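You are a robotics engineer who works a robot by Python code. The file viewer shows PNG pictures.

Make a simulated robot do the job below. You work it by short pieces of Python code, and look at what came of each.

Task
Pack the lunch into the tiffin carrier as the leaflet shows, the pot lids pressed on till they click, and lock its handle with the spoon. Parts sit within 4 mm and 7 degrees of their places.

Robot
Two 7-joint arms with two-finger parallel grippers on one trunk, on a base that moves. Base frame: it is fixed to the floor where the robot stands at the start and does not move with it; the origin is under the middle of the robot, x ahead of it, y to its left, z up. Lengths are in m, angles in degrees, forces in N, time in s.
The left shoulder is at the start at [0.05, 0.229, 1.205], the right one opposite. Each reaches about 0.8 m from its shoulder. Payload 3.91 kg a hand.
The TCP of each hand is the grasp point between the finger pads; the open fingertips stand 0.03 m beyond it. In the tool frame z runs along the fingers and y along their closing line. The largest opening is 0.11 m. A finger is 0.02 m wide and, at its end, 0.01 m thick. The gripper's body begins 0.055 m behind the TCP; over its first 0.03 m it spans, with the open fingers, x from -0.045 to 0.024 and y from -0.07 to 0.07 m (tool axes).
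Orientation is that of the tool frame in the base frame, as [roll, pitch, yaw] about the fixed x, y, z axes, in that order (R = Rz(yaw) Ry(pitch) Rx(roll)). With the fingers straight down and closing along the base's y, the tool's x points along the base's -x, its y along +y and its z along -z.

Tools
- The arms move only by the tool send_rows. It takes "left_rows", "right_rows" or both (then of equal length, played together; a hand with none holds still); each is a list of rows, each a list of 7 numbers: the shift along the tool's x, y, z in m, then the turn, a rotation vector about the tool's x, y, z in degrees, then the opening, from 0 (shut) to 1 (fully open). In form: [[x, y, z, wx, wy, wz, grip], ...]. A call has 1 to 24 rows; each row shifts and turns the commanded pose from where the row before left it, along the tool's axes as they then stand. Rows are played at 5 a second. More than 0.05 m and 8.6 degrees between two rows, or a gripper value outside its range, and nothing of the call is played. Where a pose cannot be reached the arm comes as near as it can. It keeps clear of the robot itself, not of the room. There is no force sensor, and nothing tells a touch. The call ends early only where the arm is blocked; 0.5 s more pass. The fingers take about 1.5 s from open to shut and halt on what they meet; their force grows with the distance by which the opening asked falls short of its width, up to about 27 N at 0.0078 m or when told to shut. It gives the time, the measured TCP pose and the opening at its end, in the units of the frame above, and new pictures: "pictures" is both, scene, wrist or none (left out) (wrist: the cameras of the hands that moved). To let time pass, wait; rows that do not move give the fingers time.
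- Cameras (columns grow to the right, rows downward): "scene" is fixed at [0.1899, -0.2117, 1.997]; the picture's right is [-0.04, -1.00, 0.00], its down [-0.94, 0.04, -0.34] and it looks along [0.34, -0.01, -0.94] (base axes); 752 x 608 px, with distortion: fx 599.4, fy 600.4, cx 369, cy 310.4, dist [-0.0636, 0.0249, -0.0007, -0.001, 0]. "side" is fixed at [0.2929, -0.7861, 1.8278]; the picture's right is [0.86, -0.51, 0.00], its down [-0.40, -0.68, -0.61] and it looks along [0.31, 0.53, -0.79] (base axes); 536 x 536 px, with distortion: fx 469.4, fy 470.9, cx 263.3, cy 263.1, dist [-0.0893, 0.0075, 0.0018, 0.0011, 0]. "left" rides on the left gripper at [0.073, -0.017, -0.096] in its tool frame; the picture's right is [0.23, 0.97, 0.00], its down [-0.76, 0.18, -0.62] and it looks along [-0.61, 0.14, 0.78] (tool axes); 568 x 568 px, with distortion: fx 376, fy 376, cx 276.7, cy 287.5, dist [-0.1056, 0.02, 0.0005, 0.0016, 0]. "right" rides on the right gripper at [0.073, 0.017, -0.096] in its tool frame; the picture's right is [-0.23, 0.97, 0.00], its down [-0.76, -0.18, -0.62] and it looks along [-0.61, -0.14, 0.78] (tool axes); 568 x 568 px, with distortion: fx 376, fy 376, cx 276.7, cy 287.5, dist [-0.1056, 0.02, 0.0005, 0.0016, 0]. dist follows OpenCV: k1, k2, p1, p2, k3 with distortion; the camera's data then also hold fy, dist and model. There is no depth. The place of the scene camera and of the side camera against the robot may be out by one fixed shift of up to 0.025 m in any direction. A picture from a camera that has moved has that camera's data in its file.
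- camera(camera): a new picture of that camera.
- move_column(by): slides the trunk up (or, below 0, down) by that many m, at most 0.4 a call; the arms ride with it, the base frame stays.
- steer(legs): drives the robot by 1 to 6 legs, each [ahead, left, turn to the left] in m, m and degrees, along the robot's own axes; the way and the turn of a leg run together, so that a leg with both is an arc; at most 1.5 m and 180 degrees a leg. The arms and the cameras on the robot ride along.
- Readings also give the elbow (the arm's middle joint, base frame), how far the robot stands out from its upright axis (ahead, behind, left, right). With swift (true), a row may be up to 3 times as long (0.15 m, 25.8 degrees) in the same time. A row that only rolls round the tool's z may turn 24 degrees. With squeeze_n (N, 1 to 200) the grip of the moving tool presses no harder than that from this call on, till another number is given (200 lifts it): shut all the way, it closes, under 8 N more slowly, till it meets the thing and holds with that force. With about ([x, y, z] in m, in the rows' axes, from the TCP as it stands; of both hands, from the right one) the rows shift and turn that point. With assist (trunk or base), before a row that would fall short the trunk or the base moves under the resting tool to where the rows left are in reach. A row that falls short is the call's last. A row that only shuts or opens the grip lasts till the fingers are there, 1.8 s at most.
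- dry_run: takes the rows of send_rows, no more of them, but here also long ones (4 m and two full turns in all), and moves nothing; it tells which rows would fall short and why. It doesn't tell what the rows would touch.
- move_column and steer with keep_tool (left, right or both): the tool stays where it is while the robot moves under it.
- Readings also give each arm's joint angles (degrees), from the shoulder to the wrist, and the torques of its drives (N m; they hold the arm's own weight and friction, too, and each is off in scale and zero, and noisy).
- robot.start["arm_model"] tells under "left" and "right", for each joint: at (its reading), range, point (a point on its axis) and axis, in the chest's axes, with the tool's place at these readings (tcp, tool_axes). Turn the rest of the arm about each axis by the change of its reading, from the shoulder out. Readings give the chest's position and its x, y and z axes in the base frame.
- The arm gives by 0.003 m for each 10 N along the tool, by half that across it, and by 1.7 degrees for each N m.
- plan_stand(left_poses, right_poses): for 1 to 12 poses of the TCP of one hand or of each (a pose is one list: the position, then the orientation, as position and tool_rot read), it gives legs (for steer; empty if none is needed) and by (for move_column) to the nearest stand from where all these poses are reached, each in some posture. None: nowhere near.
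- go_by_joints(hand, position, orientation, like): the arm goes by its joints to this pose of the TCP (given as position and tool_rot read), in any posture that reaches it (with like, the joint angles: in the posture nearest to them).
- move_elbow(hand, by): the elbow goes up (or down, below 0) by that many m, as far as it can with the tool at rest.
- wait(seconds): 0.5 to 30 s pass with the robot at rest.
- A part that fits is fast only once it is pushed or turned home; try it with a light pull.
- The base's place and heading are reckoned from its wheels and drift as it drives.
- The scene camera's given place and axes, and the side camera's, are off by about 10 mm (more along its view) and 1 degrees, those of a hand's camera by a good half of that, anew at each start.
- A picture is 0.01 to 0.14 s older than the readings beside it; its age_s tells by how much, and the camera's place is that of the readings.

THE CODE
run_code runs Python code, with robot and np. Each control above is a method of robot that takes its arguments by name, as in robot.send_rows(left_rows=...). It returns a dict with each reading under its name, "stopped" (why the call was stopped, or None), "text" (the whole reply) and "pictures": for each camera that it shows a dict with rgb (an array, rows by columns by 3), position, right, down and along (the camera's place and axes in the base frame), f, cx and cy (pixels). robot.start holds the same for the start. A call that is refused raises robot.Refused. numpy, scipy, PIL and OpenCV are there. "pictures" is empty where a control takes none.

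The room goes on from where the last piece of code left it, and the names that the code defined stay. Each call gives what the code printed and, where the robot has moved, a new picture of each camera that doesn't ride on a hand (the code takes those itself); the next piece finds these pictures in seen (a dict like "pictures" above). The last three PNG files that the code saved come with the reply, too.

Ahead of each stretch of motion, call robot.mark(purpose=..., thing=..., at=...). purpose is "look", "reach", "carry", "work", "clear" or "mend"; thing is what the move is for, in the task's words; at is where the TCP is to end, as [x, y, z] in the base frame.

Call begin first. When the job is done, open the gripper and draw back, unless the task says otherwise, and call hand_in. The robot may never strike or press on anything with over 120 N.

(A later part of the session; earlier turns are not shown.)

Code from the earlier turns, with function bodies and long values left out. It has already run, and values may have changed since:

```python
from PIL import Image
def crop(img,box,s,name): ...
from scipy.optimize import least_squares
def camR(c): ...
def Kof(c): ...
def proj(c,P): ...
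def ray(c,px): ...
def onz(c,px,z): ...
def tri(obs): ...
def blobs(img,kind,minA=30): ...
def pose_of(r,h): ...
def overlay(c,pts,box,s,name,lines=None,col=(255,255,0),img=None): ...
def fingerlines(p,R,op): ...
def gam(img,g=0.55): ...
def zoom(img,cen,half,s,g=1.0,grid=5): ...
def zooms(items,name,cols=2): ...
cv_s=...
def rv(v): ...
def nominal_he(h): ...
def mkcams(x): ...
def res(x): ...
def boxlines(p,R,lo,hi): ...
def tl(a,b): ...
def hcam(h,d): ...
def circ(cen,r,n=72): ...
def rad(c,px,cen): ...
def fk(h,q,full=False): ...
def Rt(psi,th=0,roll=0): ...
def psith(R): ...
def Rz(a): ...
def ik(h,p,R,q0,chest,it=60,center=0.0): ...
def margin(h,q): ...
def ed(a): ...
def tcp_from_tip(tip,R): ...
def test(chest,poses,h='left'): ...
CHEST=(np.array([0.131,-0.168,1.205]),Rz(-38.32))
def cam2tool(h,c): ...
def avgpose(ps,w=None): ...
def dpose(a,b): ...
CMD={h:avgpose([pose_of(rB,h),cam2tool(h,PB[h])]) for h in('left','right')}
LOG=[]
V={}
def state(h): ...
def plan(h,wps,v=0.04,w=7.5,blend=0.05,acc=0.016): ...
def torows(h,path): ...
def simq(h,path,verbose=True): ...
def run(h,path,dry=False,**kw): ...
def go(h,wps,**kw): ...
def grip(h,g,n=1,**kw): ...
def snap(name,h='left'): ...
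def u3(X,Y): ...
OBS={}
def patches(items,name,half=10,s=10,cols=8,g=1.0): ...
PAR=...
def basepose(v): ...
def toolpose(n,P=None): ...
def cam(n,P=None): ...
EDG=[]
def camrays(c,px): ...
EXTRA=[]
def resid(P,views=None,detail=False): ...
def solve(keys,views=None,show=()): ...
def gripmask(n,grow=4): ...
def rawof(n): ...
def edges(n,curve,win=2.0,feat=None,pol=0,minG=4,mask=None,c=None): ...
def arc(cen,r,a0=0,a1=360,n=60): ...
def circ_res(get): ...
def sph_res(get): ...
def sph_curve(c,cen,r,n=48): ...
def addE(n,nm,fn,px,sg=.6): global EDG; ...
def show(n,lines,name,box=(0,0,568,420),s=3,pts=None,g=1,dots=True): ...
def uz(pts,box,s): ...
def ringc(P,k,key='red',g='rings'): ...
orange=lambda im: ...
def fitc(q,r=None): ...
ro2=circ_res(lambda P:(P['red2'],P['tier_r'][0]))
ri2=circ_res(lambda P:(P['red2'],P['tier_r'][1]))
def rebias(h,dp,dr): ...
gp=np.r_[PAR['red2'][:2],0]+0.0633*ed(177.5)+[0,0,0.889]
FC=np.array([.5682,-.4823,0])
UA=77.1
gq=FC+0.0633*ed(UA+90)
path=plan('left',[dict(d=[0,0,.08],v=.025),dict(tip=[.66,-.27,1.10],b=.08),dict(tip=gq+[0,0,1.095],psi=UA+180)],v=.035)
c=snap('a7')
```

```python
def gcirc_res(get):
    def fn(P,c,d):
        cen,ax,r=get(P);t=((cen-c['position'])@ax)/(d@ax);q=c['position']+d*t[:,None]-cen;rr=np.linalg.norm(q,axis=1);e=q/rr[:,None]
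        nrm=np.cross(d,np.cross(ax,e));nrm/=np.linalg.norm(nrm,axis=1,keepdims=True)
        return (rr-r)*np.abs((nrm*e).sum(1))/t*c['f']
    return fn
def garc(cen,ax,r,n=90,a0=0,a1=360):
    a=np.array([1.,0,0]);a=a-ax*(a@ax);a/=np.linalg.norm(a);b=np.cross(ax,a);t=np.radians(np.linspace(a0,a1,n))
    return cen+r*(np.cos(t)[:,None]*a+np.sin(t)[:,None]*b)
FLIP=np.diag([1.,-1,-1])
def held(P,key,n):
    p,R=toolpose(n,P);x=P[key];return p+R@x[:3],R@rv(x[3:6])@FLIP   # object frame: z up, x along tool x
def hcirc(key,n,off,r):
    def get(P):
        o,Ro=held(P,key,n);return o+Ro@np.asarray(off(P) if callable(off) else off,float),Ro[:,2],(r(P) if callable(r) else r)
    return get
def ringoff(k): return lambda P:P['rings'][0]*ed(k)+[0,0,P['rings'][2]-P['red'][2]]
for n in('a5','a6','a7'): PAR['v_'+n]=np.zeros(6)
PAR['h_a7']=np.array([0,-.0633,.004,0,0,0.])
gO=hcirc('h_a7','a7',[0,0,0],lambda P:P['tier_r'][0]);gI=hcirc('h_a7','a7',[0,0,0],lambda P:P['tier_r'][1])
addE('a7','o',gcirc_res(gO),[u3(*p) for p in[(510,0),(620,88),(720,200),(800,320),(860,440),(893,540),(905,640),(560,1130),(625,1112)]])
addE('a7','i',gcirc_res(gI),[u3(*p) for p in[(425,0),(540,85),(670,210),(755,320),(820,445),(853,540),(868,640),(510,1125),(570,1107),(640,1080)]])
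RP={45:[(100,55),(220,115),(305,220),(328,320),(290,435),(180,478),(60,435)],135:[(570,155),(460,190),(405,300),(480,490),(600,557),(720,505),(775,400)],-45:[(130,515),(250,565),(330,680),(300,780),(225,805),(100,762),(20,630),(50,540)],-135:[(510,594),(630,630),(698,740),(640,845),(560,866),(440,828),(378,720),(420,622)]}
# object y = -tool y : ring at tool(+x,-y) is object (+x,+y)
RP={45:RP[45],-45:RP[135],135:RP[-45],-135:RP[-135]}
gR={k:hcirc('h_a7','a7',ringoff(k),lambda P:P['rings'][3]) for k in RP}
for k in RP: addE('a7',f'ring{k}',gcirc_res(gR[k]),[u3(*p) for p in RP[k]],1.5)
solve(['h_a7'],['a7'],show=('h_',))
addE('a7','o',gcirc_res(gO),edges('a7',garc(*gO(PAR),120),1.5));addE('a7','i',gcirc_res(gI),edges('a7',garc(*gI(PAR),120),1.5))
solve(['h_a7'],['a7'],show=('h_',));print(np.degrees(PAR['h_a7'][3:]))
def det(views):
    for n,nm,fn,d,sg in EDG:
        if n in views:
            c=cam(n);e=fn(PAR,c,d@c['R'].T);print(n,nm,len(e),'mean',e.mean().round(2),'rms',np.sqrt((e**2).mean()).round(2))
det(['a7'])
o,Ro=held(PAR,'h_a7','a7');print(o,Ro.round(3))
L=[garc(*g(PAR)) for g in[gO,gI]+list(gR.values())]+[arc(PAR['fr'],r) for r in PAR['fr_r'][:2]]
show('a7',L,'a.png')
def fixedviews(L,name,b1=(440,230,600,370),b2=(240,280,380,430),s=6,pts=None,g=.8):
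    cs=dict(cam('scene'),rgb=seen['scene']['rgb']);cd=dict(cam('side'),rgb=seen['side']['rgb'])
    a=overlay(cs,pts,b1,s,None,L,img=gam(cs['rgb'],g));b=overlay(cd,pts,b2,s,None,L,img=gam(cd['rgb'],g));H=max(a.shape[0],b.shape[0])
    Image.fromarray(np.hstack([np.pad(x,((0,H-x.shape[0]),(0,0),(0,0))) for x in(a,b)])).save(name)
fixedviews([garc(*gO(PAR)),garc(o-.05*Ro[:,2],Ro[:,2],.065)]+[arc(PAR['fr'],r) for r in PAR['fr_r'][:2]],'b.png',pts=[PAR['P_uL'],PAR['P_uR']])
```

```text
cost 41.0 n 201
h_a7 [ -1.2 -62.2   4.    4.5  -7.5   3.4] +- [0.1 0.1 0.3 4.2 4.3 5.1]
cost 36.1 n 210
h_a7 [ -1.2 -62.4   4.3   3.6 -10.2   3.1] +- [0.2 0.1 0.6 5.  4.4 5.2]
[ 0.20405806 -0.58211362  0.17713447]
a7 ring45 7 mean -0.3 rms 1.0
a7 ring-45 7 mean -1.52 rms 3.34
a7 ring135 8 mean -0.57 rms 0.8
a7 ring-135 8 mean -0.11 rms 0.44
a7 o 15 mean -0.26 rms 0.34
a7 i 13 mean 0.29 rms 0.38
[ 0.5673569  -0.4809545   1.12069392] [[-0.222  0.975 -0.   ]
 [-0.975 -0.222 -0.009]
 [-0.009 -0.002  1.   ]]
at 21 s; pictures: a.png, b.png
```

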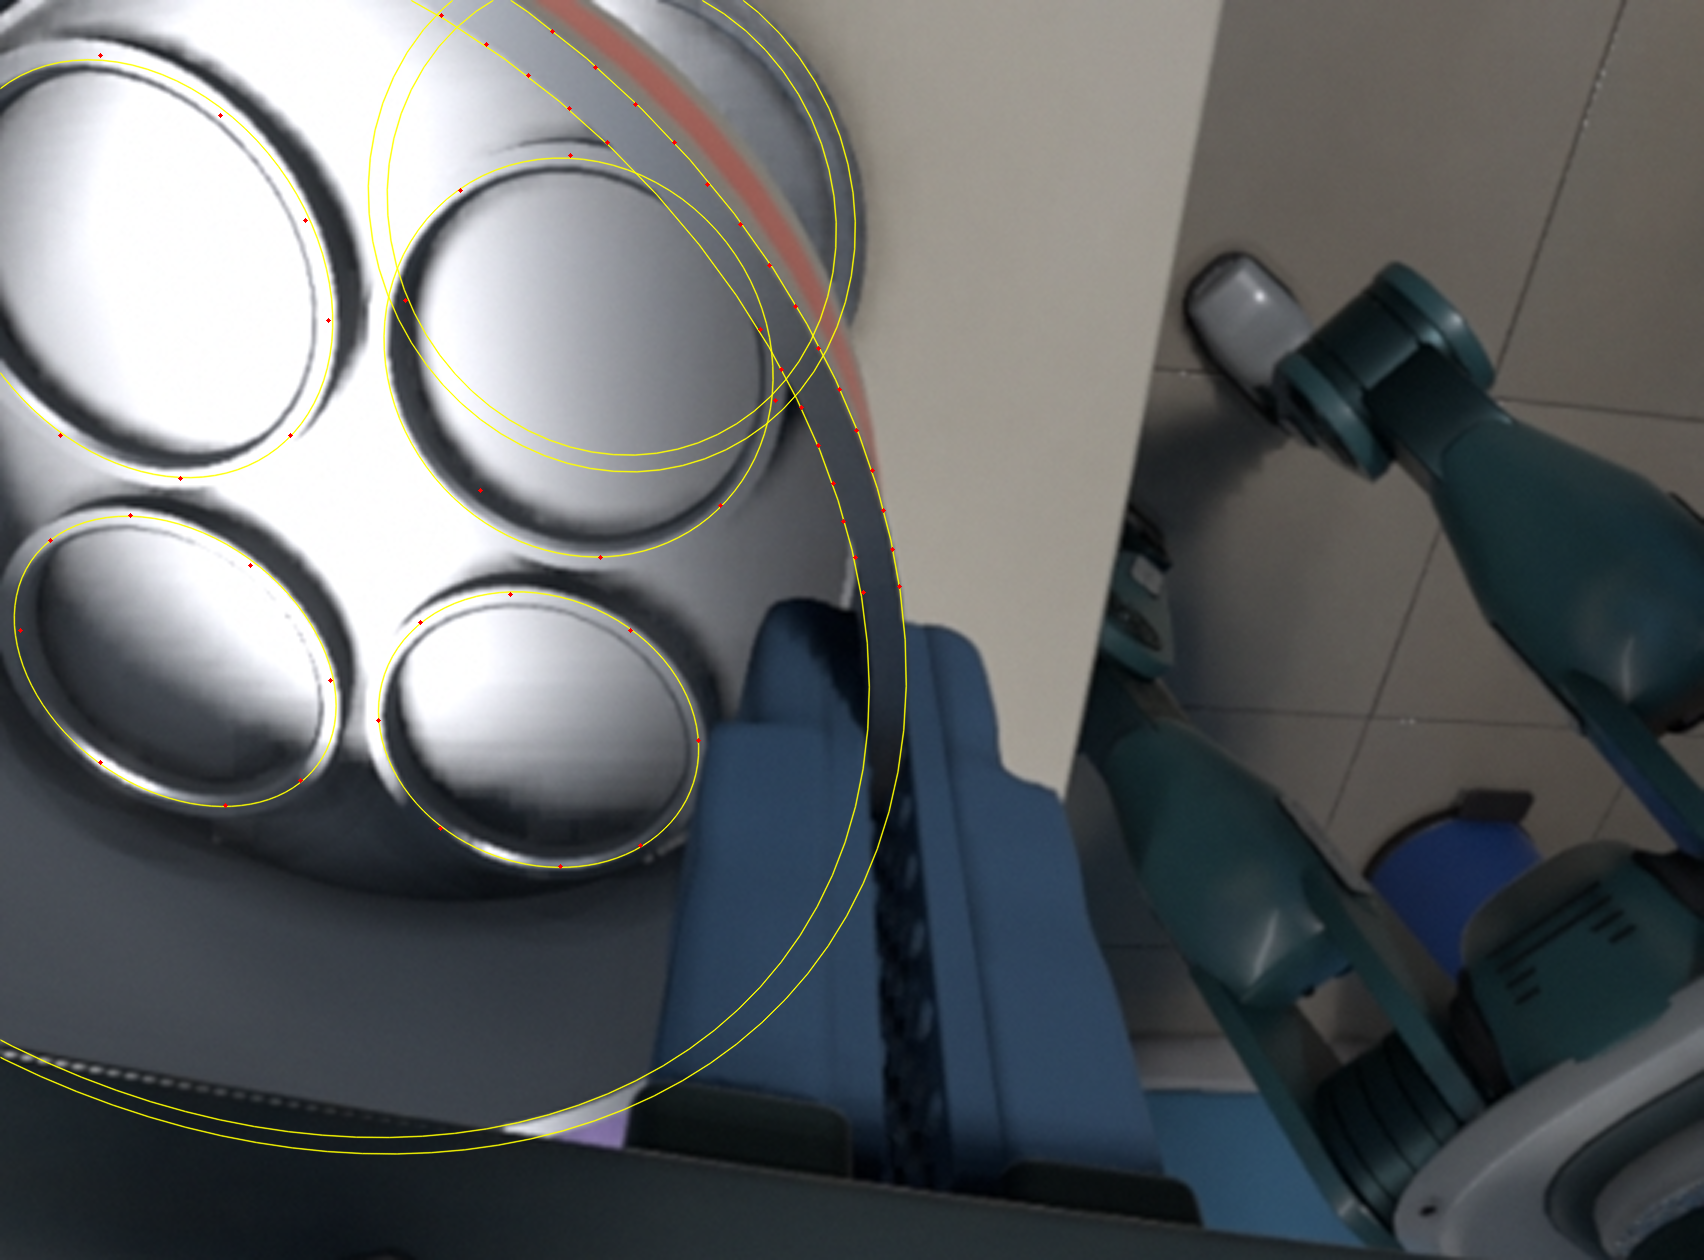

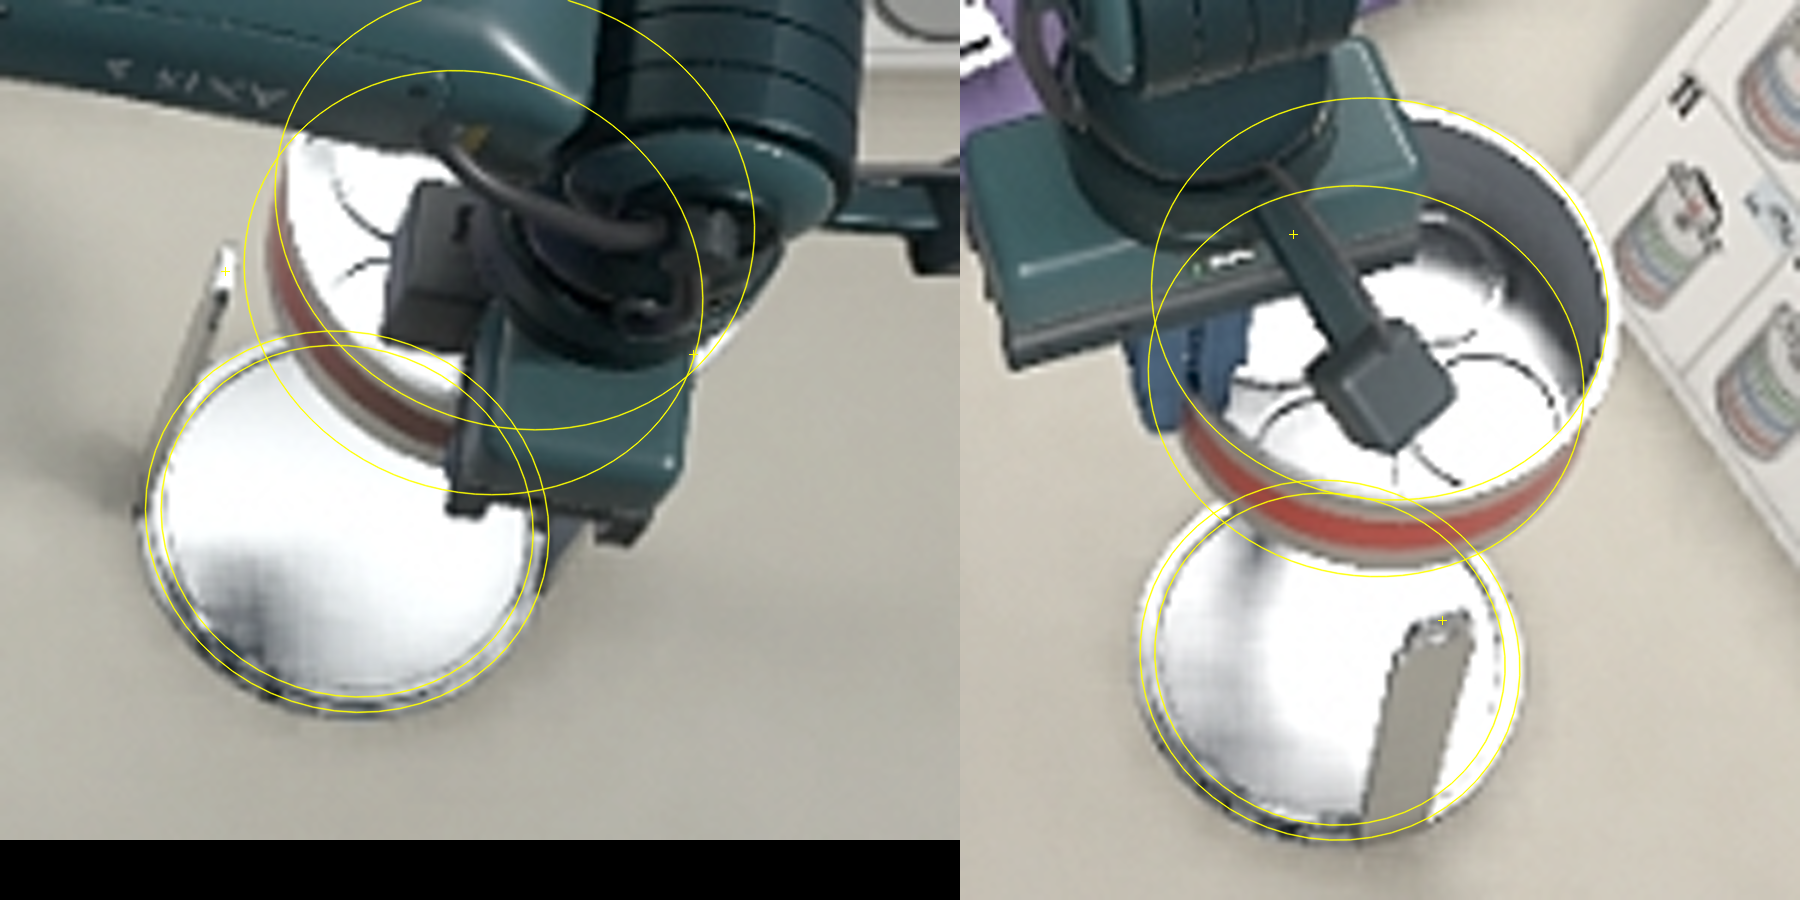

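```python
def keep(name):
    for k in('scene','side'): V[k[:2]+'_'+name]=dict(h=k,raw=dict(seen[k]))
keep('a7')
z1=zooms([(V['a7']['raw']['rgb'],(250,55),55,8,.7),(V['si_a7']['raw']['rgb'],(312,340),44,10,1),(V['sc_a7']['raw']['rgb'],(515,290),55,8,1),(V['si_a7']['raw']['rgb'],(302,390),44,10,1)],'a.png')
```

```text
at 21 s; pictures: a.png
```

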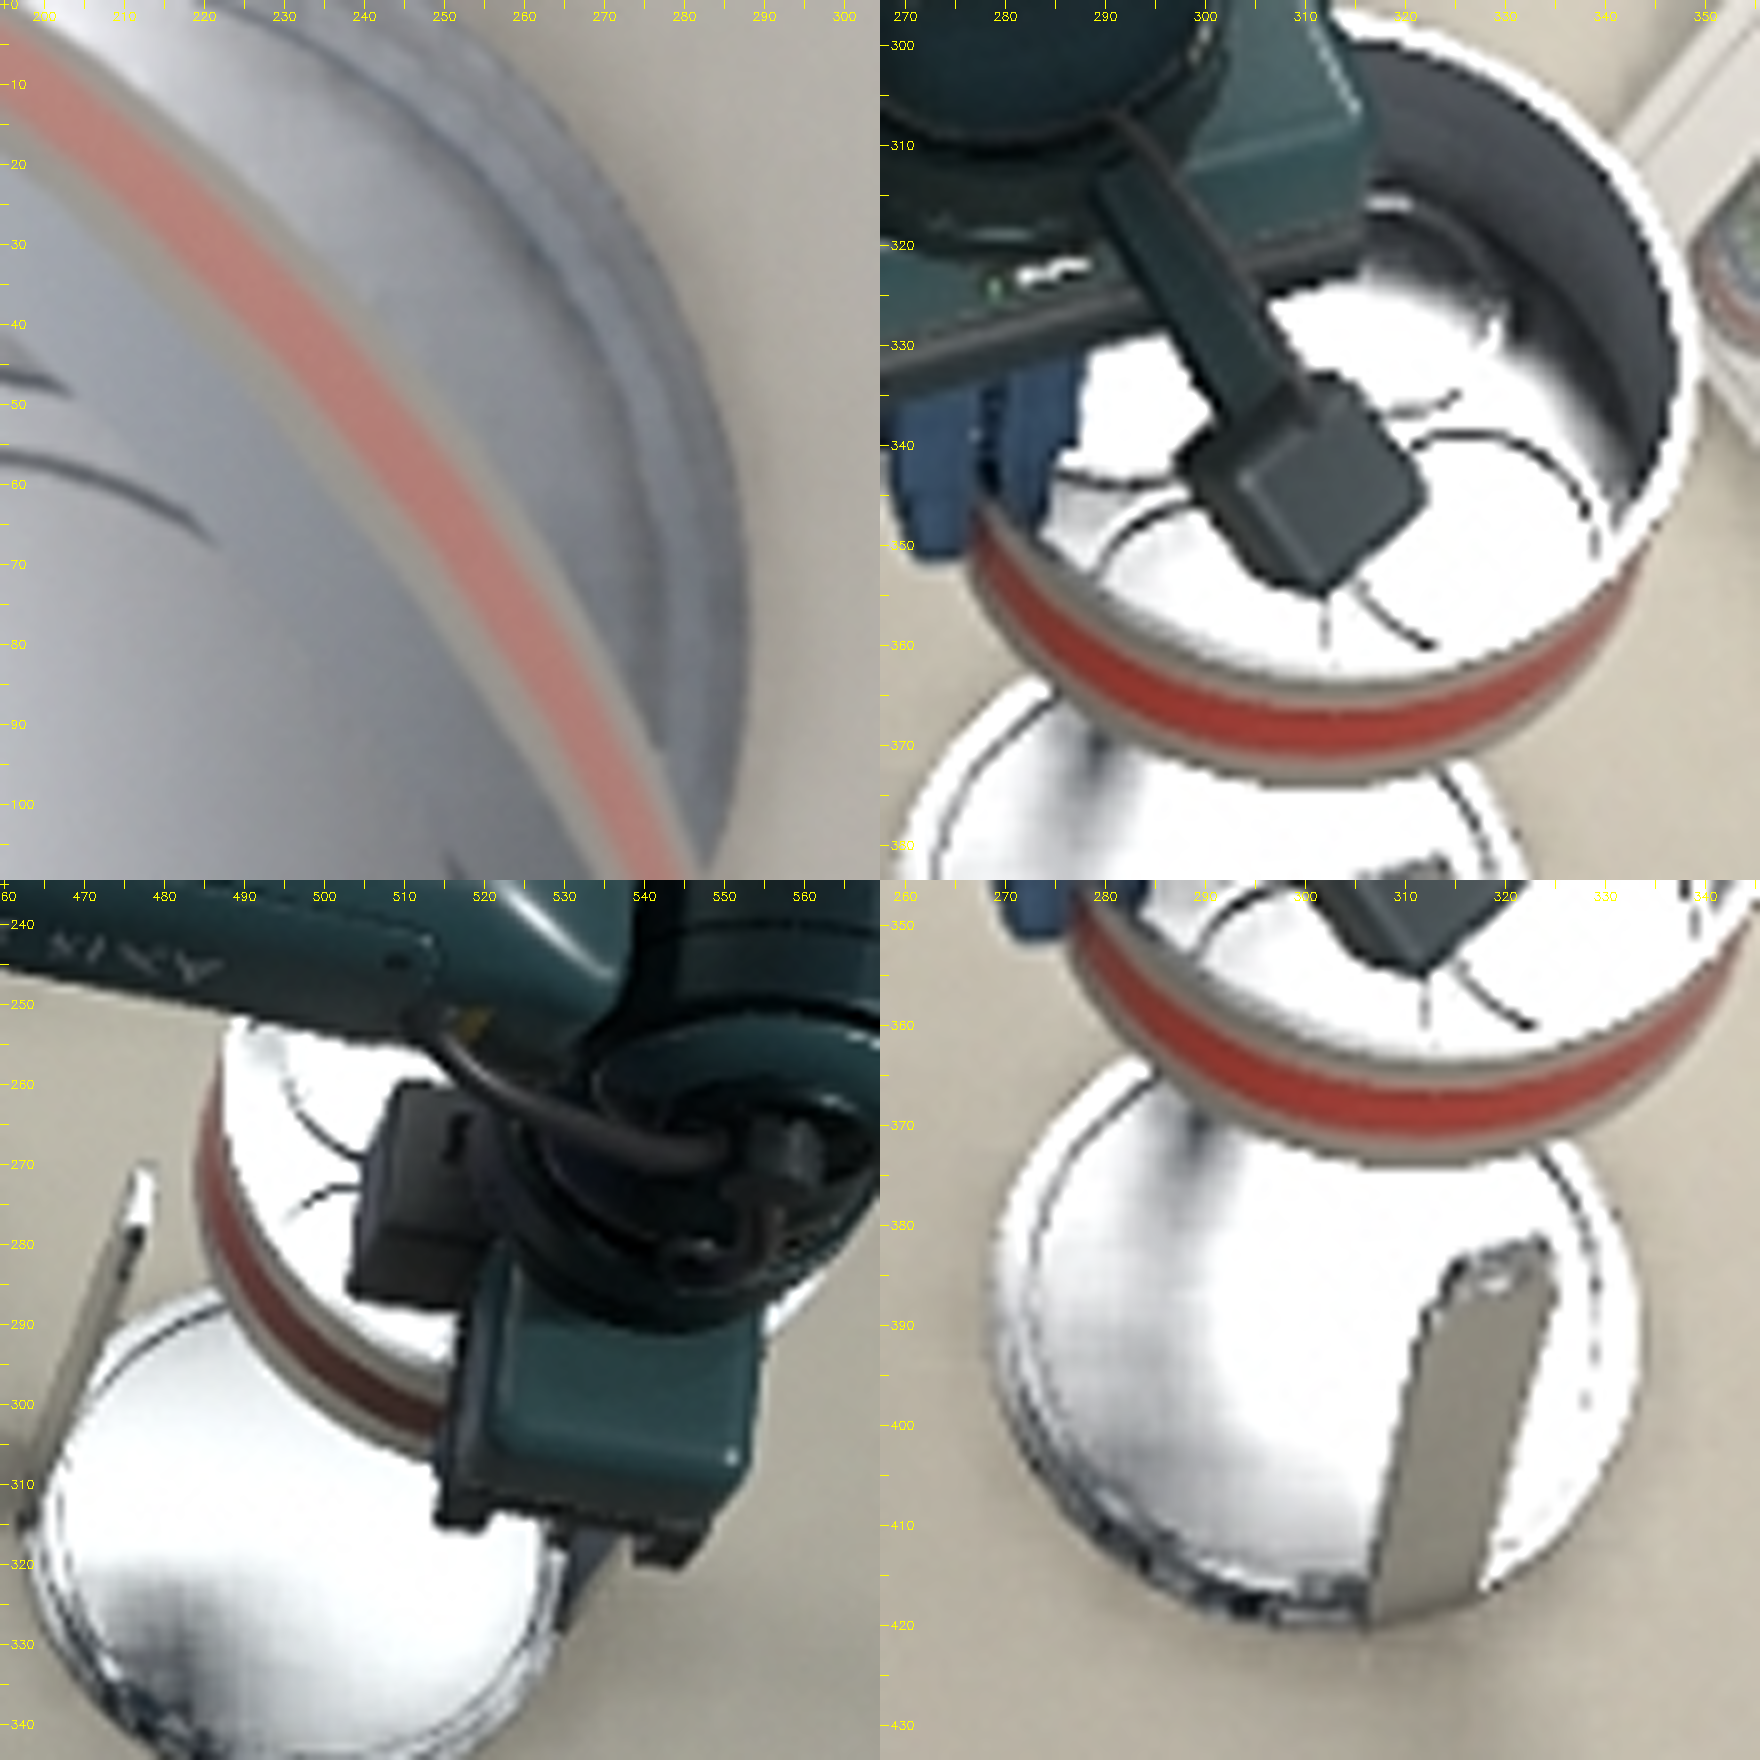

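```python
def delE(f): EDG[:]=[e for e in EDG if not f(e[0],e[1])]
delE(lambda n,nm:nm.startswith('fr_'))
PAR['fr']=np.array([.568,-.482,.864]);PAR['fr_r']=np.array([.070,.062,.860,.856,.070,.062])
fi=circ_res(lambda P:(P['fr'],P['fr_r'][1]));ft=circ_res(lambda P:(np.r_[P['fr'][:2],P['fr_r'][2]],P['fr_r'][0]));fb=circ_res(lambda P:(np.r_[P['fr'][:2],P['fr_r'][3]],P['fr_r'][0]))
ftx=circ_res(lambda P:(np.r_[P['fr'][:2],P['fr_r'][2]],P['fr_r'][4]));fix_=circ_res(lambda P:(P['fr'],P['fr_r'][5]))
addE('lB','fr_i',fi,uz([(520,163),(360,190),(240,280),(165,400),(148,500),(165,630),(345,885),(500,965),(680,988),(760,235),(900,385)],(80,85),8))
addE('lB','fr_t',ft,uz([(105,500),(130,610),(345,905),(500,992),(670,1017),(1043,620),(1022,770),(920,915)],(80,85),8))
addE('lB','fr_b',fb,uz([(520,86),(720,133),(880,253),(995,398),(380,108)],(80,85),8))
addE('a7','fr_i',fi,[z1(*p) for p in[(240,0),(400,105),(530,230),(610,370),(655,530),(668,680)]])
addE('a7','fr_t',ft,[z1(*p) for p in[(440,0),(560,105),(660,250),(725,410),(750,600),(738,760)]])
addE('scene','fr_i',fix_,[cv_s(*p) for p in[(290,229),(420,268),(512,430),(495,540),(410,622),(305,646),(170,600),(85,500),(130,295)]])
addE('side','fr_i',fix_,[cv_s(*p) for p in[(1140,345),(1270,395),(1348,520),(1050,365),(965,450),(950,540),(1010,670),(1130,738)]])
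addE('scene','fr_t',ftx,[cv_s(*p) for p in[(290,208),(430,248),(533,410),(190,228),(300,658),(160,615),(470,600)]])
addE('side','fr_t',ftx,[cv_s(*p) for p in[(1150,322),(1290,380),(1378,530),(1345,655),(1000,370),(928,500),(1130,752)]])
# band of the tier
PAR['band']=np.array([-.016,-.032,.0653])
redf=lambda im:im[...,0]-im[...,1]
def facing(cen,c,half=60):
    a=np.degrees(np.arctan2(*(c['position']-cen)[1::-1]));return a-half,a+half
def bandE():
  for i in(0,1):
    for n in('a1','lB','lA','scene','side'):
        cen=PAR['red']+[0,0,PAR['band'][i]]
        addE(n,f'band{i}',circ_res(lambda P,i=i:(P['red']+[0,0,P['band'][i]],P['band'][2])),edges(n,arc(cen,PAR['band'][2],*facing(cen,cam(n),50),n=20),2,redf,pol=0))
    for n,rng in(('si_a7',(-60,55)),('sc_a7',(-45,15))):
        g=hcirc('h_a7','a7',lambda P,i=i:[0,0,P['band'][i]],lambda P:P['band'][2]);cen,ax,r_=g(PAR);a=facing(cen,cam(n),0)[0]
        addE(n,f'band{i}',gcirc_res(g),edges(n,garc(cen,ax,r_,24,a+rng[0],a+rng[1]),1.5,redf))
addE('si_a7','i',gcirc_res(gI),[z1(*p) for p in[(1380,42),(1500,85),(1600,175),(1660,290),(1675,380),(1655,480),(1625,520)]],.8)
addE('si_a7','o',gcirc_res(gO),[z1(*p) for p in[(1380,15),(1600,135),(1700,350),(1680,490),(1600,585),(1480,660),(1350,682),(1200,655),(1060,560)]],.8)
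addE('sc_a7','o',gcirc_res(gO),[z1(*p) for p in[(222,1080),(240,1180),(300,1285),(370,1345),(440,1378),(775,1335),(830,1285)]],.8)
delE(lambda n,nm:n=='a7' and nm=='ring-45')
EXTRA.append(lambda P:[(P['fr_r'][2]-P['fr_r'][3]-.004)/.002,(P['fr'][2]-P['fr_r'][2]-.004)/.002])
def allkeys(): return [k for k in PAR if k not in('P_fr','P_redtop','P_bluetop','P_greentop')]
solve(allkeys())
for _ in range(2):
    bandE();solve(['band'],show=('band',))
solve(allkeys(),show=('he','fing','v_a','P_u','fr','red','tier','rings','band','h_','c_'))
det(['a7','si_a7','sc_a7','lB','scene','side'])
print('frame axis',np.degrees(np.arctan2(*(PAR['P_uL']-PAR['P_uR'])[1::-1])),np.linalg.norm(PAR['P_uL']-PAR['P_uR']))
o,Ro=held(PAR,'h_a7','a7');print(o,Ro.round(3))
L=[garc(*gO(PAR))]+[garc(o+PAR['band'][i]*Ro[:,2],Ro[:,2],PAR['band'][2]) for i in(0,1)]+[arc(PAR['fr'],PAR['fr_r'][1])]
Image.fromarray(np.hstack([show('sc_a7',L,None,(450,230,580,360),7,pts=[PAR['P_uL'],PAR['P_uR']]),show('si_a7',L,None,(250,290,380,420),7,pts=[PAR['P_uL'],PAR['P_uR']])])).save('b.png')
```

```text
cost 144.5 n 1339
cost 144.5 n 1339
band [ 6404.9  1875.3 -1421. ] +- [0. 0. 0.]
cost 144.5 n 1339
band [ 6404.9  1875.3 -1421. ] +- [0. 0. 0.]
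cost 144.5 n 1339
he_left [-11.1  -0.7  12.1   7.3   3.8   0.7] +- [0.3 0.2 0.7 1.1 1.2 0.9]
he_right [ 0.4 -1.4  1.1 -0.7 -3.  -2.2] +- [0.4 0.5 0.7 2.5 2.6 1.5]
fing [-0.5  0.6 -0. ] +- [0.1 0.2 0.5]
c_scene [-16.1 -16.    8.1   1.4 -16.6  -0.9] +- [2.8 3.7 2.3 2.5 3.  1.5]
c_side [  6.8  -2.4  -6.2  -4.   -9.3 -13.6] +- [2.5 1.7 3.4 2.1 2.2 2. ]
P_uL [ 582.6 -414.2 1045. ] +- [0.6 0.6 1.3]
P_uR [ 551.3 -547.1 1044.9] +- [0.9 0.9 1.3]
v_a1 [-0.6 -0.3  0.1 -0.2  0.2  0.3] +- [0.4 0.3 0.3 0.9 0.9 0.8]
v_a2 [-0.   0.3  0.5  0.2  0.3 -0.3] +- [0.3 0.3 0.4 1.  0.9 0.8]
red [ 829.7 -156.9  915.7] +- [0.4 0.4 0.9]
tier_r [64.6 61.5] +- [0.2 0.2]
rings [ 35.  -14.5 873.3  21.8] +- [0.2 5.  1.  0.1]
redfloor [868.7] +- [1.3]
fr [ 567.4 -481.1  865.5] +- [0.5 0.6 1.4]
fr_r [ 69.9  61.3 861.8 858.9  69.5  62.9] +- [0.3 0.3 1.5 2.  0.5 0.5]
red2 [ 842.4 -115.3  915.7] +- [0.4 0.5 0.9]
v_a4 [ 0.1  0.  -0.2 -0.1  0.  -0.4] +- [0.4 0.3 0.4 1.  0.9 0.9]
rings2 [ 35.  -52.2 873.4  21.8] +- [0.2 5.1 1.  0.1]
v_a5 [-0.  0.  0. -0.  0.  0.] +- [0.5 0.5 0.5 1.  1.  1. ]
v_a6 [-0. -0. -0. -0. -0.  0.] +- [0.5 0.5 0.5 1.  1.  1. ]
v_a7 [ 0.1 -0.5  0.1  0.1  0.  -0.1] +- [0.4 0.5 0.5 1.  0.9 1. ]
h_a7 [ -0.7 -62.3   3.1  -1.8  -2.7  -0.1] +- [0.3 0.2 0.9 5.6 5.3 6.2]
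band [ 6404.9  1875.3 -1421. ] +- [0. 0. 0.]
lB red_o 16 mean -0.04 rms 0.18
scene red_o 18 mean 0.14 rms 0.46
lB O3 30 mean 0.11 rms 0.29
scene O3 30 mean -0.19 rms 0.36
side O3 30 mean -0.16 rms 0.21
scene O2 30 mean -0.21 rms 0.3
side O2 30 mean -0.25 rms 0.26
scene O1 30 mean -0.26 rms 0.3
side O1 30 mean -0.34 rms 0.36
side O4 30 mean -0.34 rms 0.37
a7 ring45 7 mean 0.05 rms 0.58
a7 ring135 8 mean -0.56 rms 0.8
a7 ring-135 8 mean -0.24 rms 0.52
a7 o 15 mean -0.08 rms 0.19
a7 i 13 mean 0.09 rms 0.25
lB fr_i 11 mean 0.31 rms 0.62
lB fr_t 8 mean -0.32 rms 0.59
lB fr_b 5 mean -0.15 rms 0.37
a7 fr_i 6 mean -0.3 rms 0.49
a7 fr_t 6 mean 0.28 rms 0.38
scene fr_i 9 mean 0.4 rms 0.8
side fr_i 8 mean -0.38 rms 0.84
scene fr_t 7 mean -0.02 rms 0.62
side fr_t 7 mean 0.09 rms 0.4
si_a7 i 7 mean -0.27 rms 0.39
si_a7 o 9 mean 0.18 rms 0.69
sc_a7 o 7 mean 0.14 rms 0.63
frame axis 76.77088887978229 0.13648247413277548
[ 0.56730611 -0.48195929  1.12201466] [[-0.219  0.976  0.007]
 [-0.976 -0.219 -0.004]
 [-0.002 -0.007  1.   ]]
at 21 s; pictures: b.png
```

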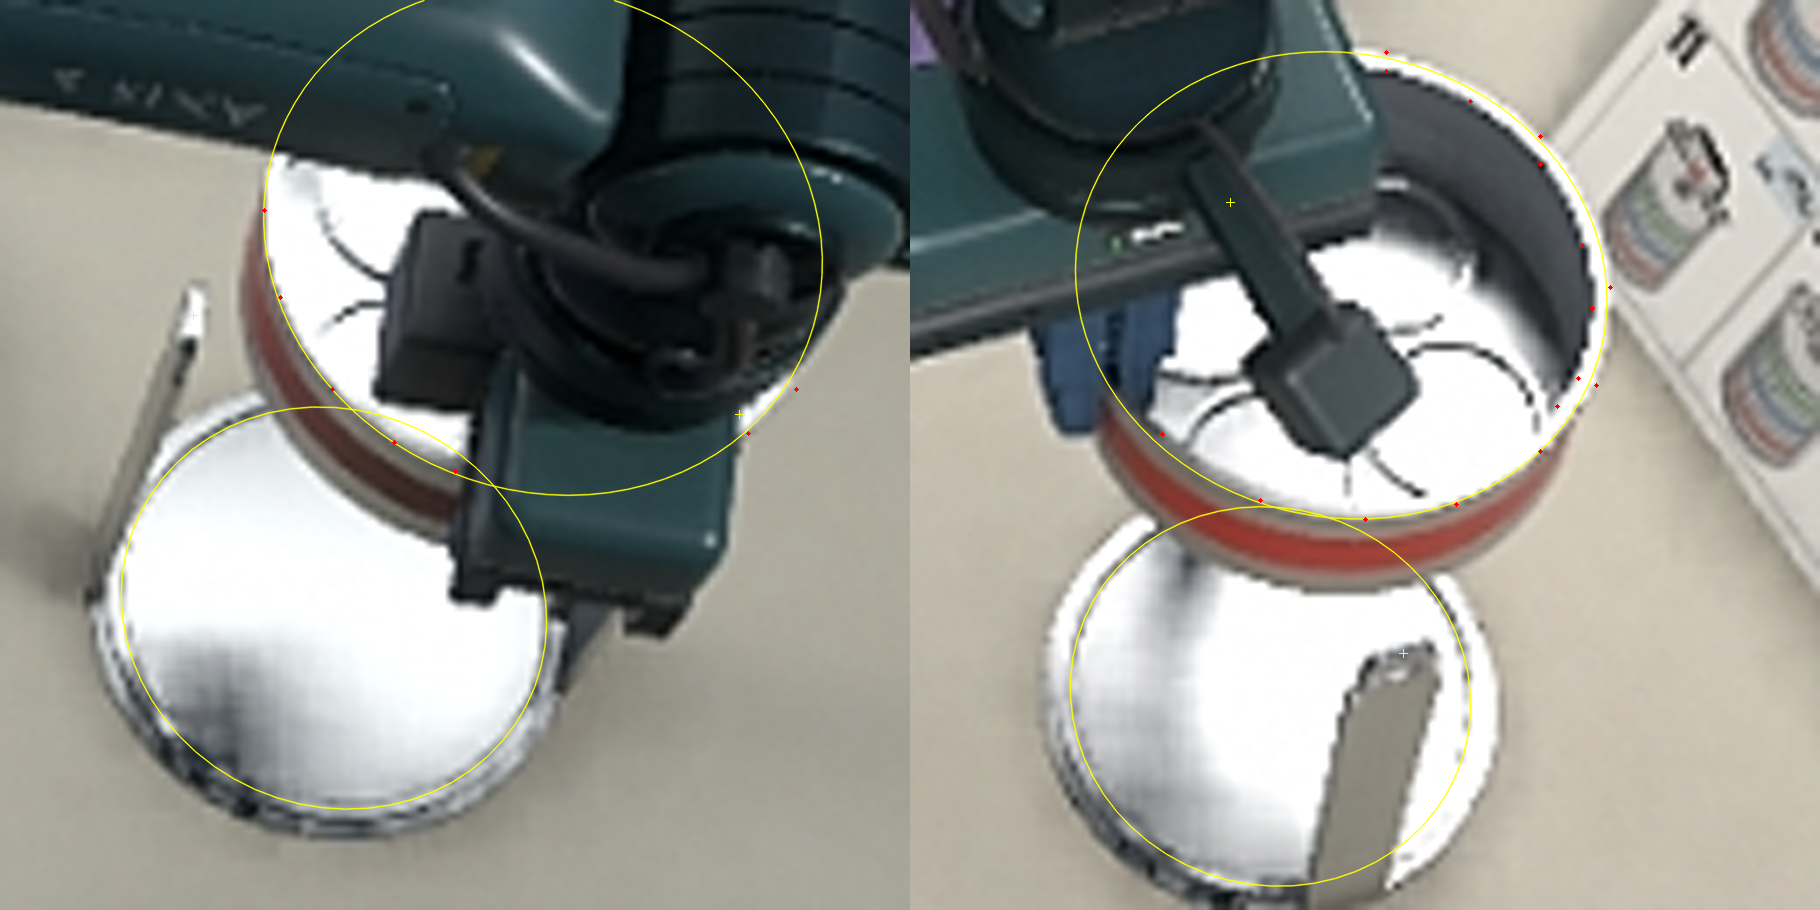

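```python
PAR['band']=np.array([-.016,-.032,.065])
def solve(keys,views=None,show=()):
    sl=np.cumsum([0]+[len(PAR[k]) for k in keys]);x0=np.concatenate([PAR[k] for k in keys])
    def un(x):
        P=dict(PAR)
        for i,k in enumerate(keys): P[k]=x[sl[i]:sl[i+1]]
        return P
    s=least_squares(lambda x:np.r_[resid(un(x),views),(x-x0)/.1],x0,loss='soft_l1',f_scale=1.5,x_scale=.005,max_nfev=25)
    PAR.update({k:v.copy() for k,v in un(s.x).items()})
    cov=np.linalg.pinv(s.jac.T@s.jac);sd=np.sqrt(np.diag(cov))
    if show: print('cost',round(s.cost,1),'n',len(s.fun))
    for i,k in enumerate(keys):
        if any(k.startswith(p) for p in show): print(k,(PAR[k]*1000).round(1),'+-',(sd[sl[i]:sl[i+1]]*1000).round(1))
for _ in range(2):
    bandE();solve(['band'])
solve(allkeys(),show=('he_l','P_u','fr','band','h_','v_a7'))
o,Ro=held(PAR,'h_a7','a7');ob=o-.046*Ro[:,2];um=(PAR['P_uL']+PAR['P_uR'])/2;print(o,ob,um,Ro[:,2])
d=np.r_[((um+PAR['fr'])/2-ob)[:2],0];print('corr',d)
robot.mark(purpose='carry',thing='red tier',at=list(map(float,CMD['left'][0]*[1,1,0]+d+[0,0,.915])))
go('left',[dict(d=d+[0,0,-.015],v=.012,b=.003),dict(d=[0,0,-.03],v=.008)])
c=snap('a8');keep('a8') if False else None
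crop(c['rgb'],(0,0,568,420),2,'a.png')
```

```text
cost 162.0 n 1840
he_left [-11.1  -0.7  12.1   7.4   3.7   0.8] +- [0.3 0.2 0.7 1.1 1.2 0.9]
P_uL [ 582.5 -414.3 1044.8] +- [0.6 0.6 1.2]
P_uR [ 551.1 -547.  1044.7] +- [0.8 0.9 1.3]
fr [ 567.3 -481.1  865.2] +- [0.5 0.6 1.4]
fr_r [ 69.9  61.3 861.4 858.7  69.5  62.9] +- [0.3 0.3 1.4 2.  0.5 0.5]
v_a7 [ 0.1 -0.6  0.1  0.2  0.3 -0.1] +- [0.4 0.6 0.5 1.  1.  1. ]
h_a7 [ -0.5 -62.2   2.9  -2.8  -1.5  -0.3] +- [0.3 0.2 0.9 5.5 5.  6.2]
band [-14.1 -31.7  63.2] +- [0.7 0.7 0.4]
[ 0.56722493 -0.48219102  1.12220838] [ 0.56684845 -0.48206861  1.07621009] [ 0.56679746 -0.48065087  1.04475276] [ 0.00818425 -0.00266124  0.99996297]
corr [0.00018363 0.0011842  0.        ]
t=22.4 read-cmd [0.12 0.38 1.8  0.12 0.08 0.2 ] open 0.0025 q [111.4, 9.8, -107.7, 80.4, -66.4, 80.8, 1.2] chestz 1.2051 ["left joints allow a turn about the tool's z of: [170.0, -190.0]"]
a8 cam-cmd [0.02 1.27 1.71 0.08 0.23 0.34]
at 22 s; pictures: scene, side, a.png
```

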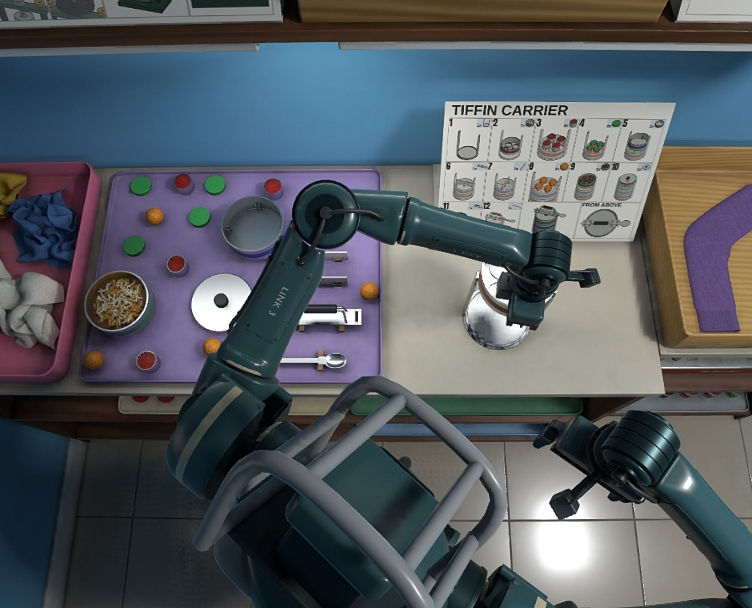

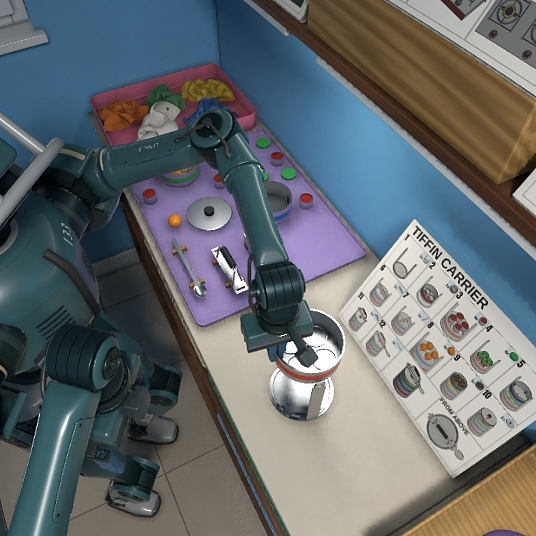

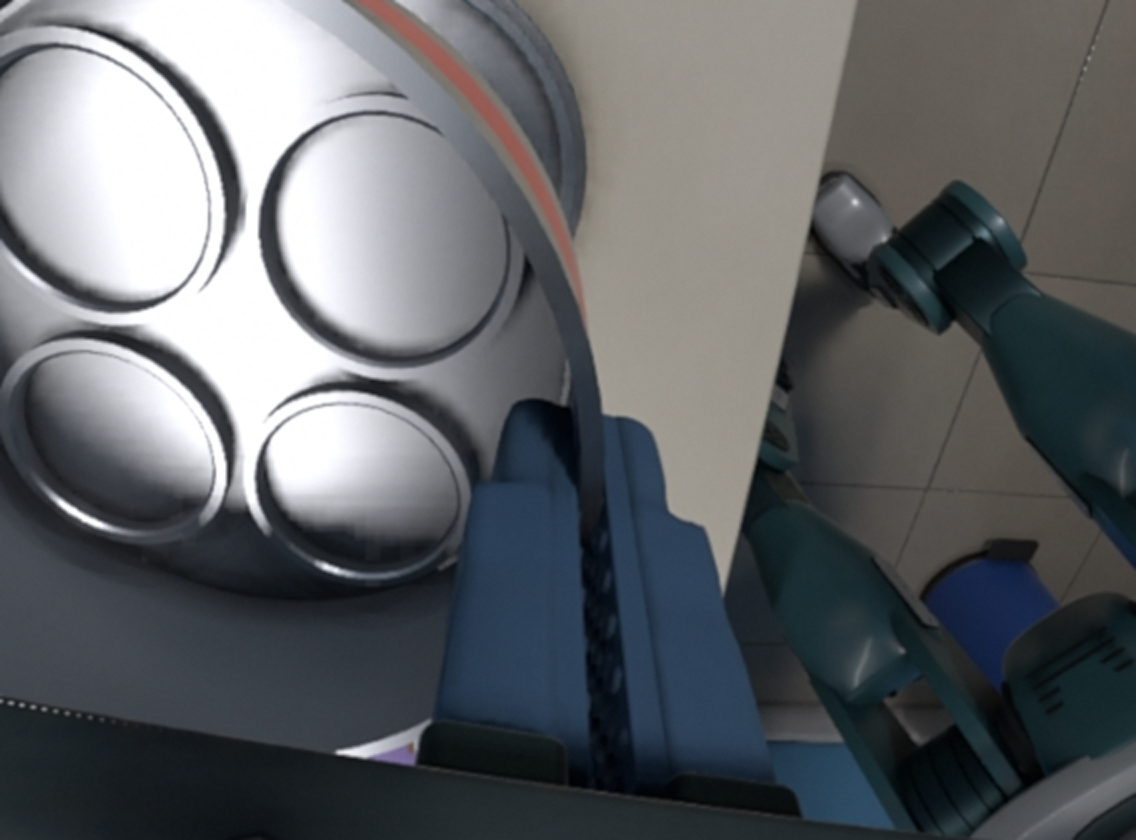

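```python
def force(r1,r0,h='left'):
    tp,tR,pts,axs=fk(h,r1[h+'_joint angles'],True);J=np.cross(axs,tp-pts).T
    return (CHEST[1]@np.linalg.lstsq(J.T,-(np.array(r1[h+'_joint torques'])-np.array(r0[h+'_joint torques'])),rcond=None)[0]).round(1)
print(force(LOG[-1][2],LOG[-2][2]),LOG[-1][2]['left_joint torques'],LOG[-2][2]['left_joint torques'])
keep('a8');PAR['v_a8']=np.zeros(6)
o,Ro=held(PAR,'h_a7','a8');print(o)
L=[garc(o,Ro[:,2],.065)]+[garc(o+PAR['band'][i]*Ro[:,2],Ro[:,2],PAR['band'][2]) for i in(0,1)]+[arc(PAR['fr'],PAR['fr_r'][1])]
Image.fromarray(np.hstack([show('sc_a8',L,None,(450,230,580,360),7,pts=[PAR['P_uL'],PAR['P_uR']]),show('si_a8',L,None,(250,290,380,420),7,pts=[PAR['P_uL'],PAR['P_uR']])])).save('b.png')
```

```text
[ 1.1 -1.5 -2.3] [15.07, 3.25, 5.53, -2.93, 0.06, -0.36, 0.24] [13.85, 3.51, 5.37, -3.4, -0.01, -0.39, 0.23]
[ 0.56753839 -0.47962296  1.07819593]
at 22 s; pictures: b.png
```

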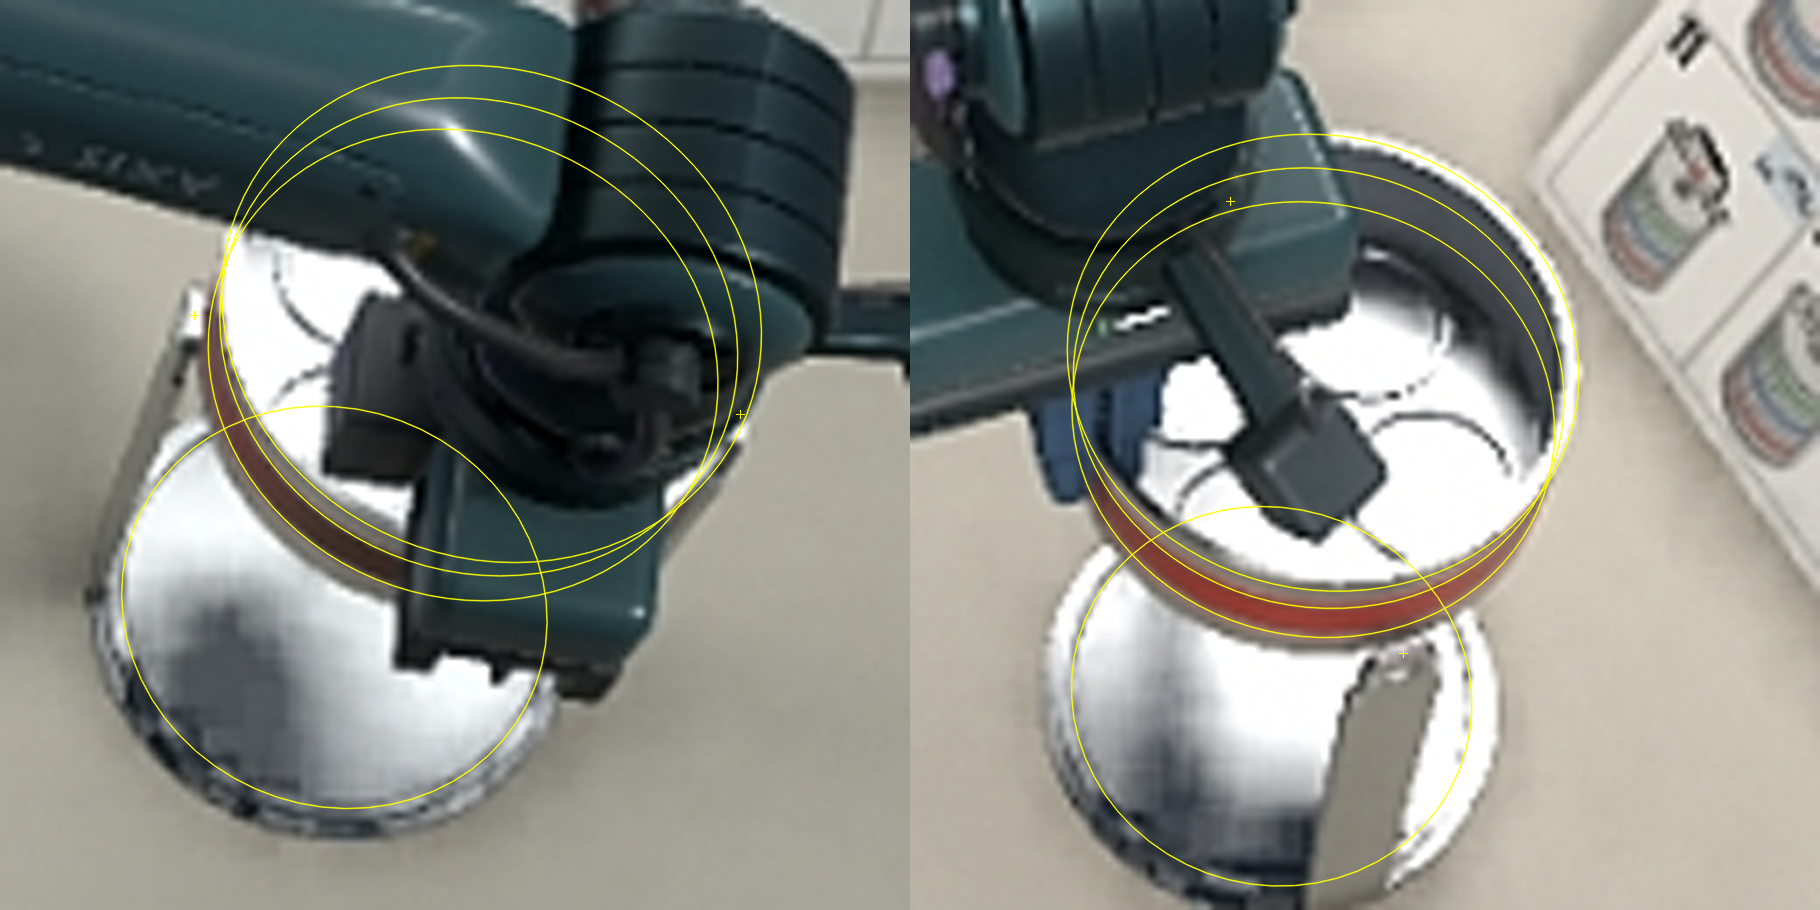

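```python
go('left',[dict(p=CMD['left'][0]*[1,1,0]+[0,-.0006,.935],v=.018)])
c=snap('a9');PAR['v_a9']=np.zeros(6)
print(force(LOG[-1][2],LOG[-2][2]))
o,Ro=held(PAR,'h_a7','a9');print(o,Ro[:,2])
show('a9',[garc(o,Ro[:,2],.0646),arc(PAR['fr'],PAR['fr_r'][1]),arc(np.r_[PAR['fr'][:2],PAR['fr_r'][2]],.07)],'a.png',g=.8)
```

```text
t=24.8 read-cmd [ 1.02 -1.22  0.2   0.1  -0.02  0.2 ] open 0.0025 q [97.5, 6.7, -116.3, 78.8, -76.7, 67.0, 3.4] chestz 1.2084 ["left joints allow a turn about the tool's z of: [170.0, -180.0]"]
a9 cam-cmd [ 0.21 -1.07  1.05  0.12  0.15  0.37]
[ 1.2 -0.9 -1.6]
[ 0.56790932 -0.48152732  0.93250564] [ 0.00315595 -0.00335697  0.99998939]
at 25 s; pictures: scene, side, a.png
```

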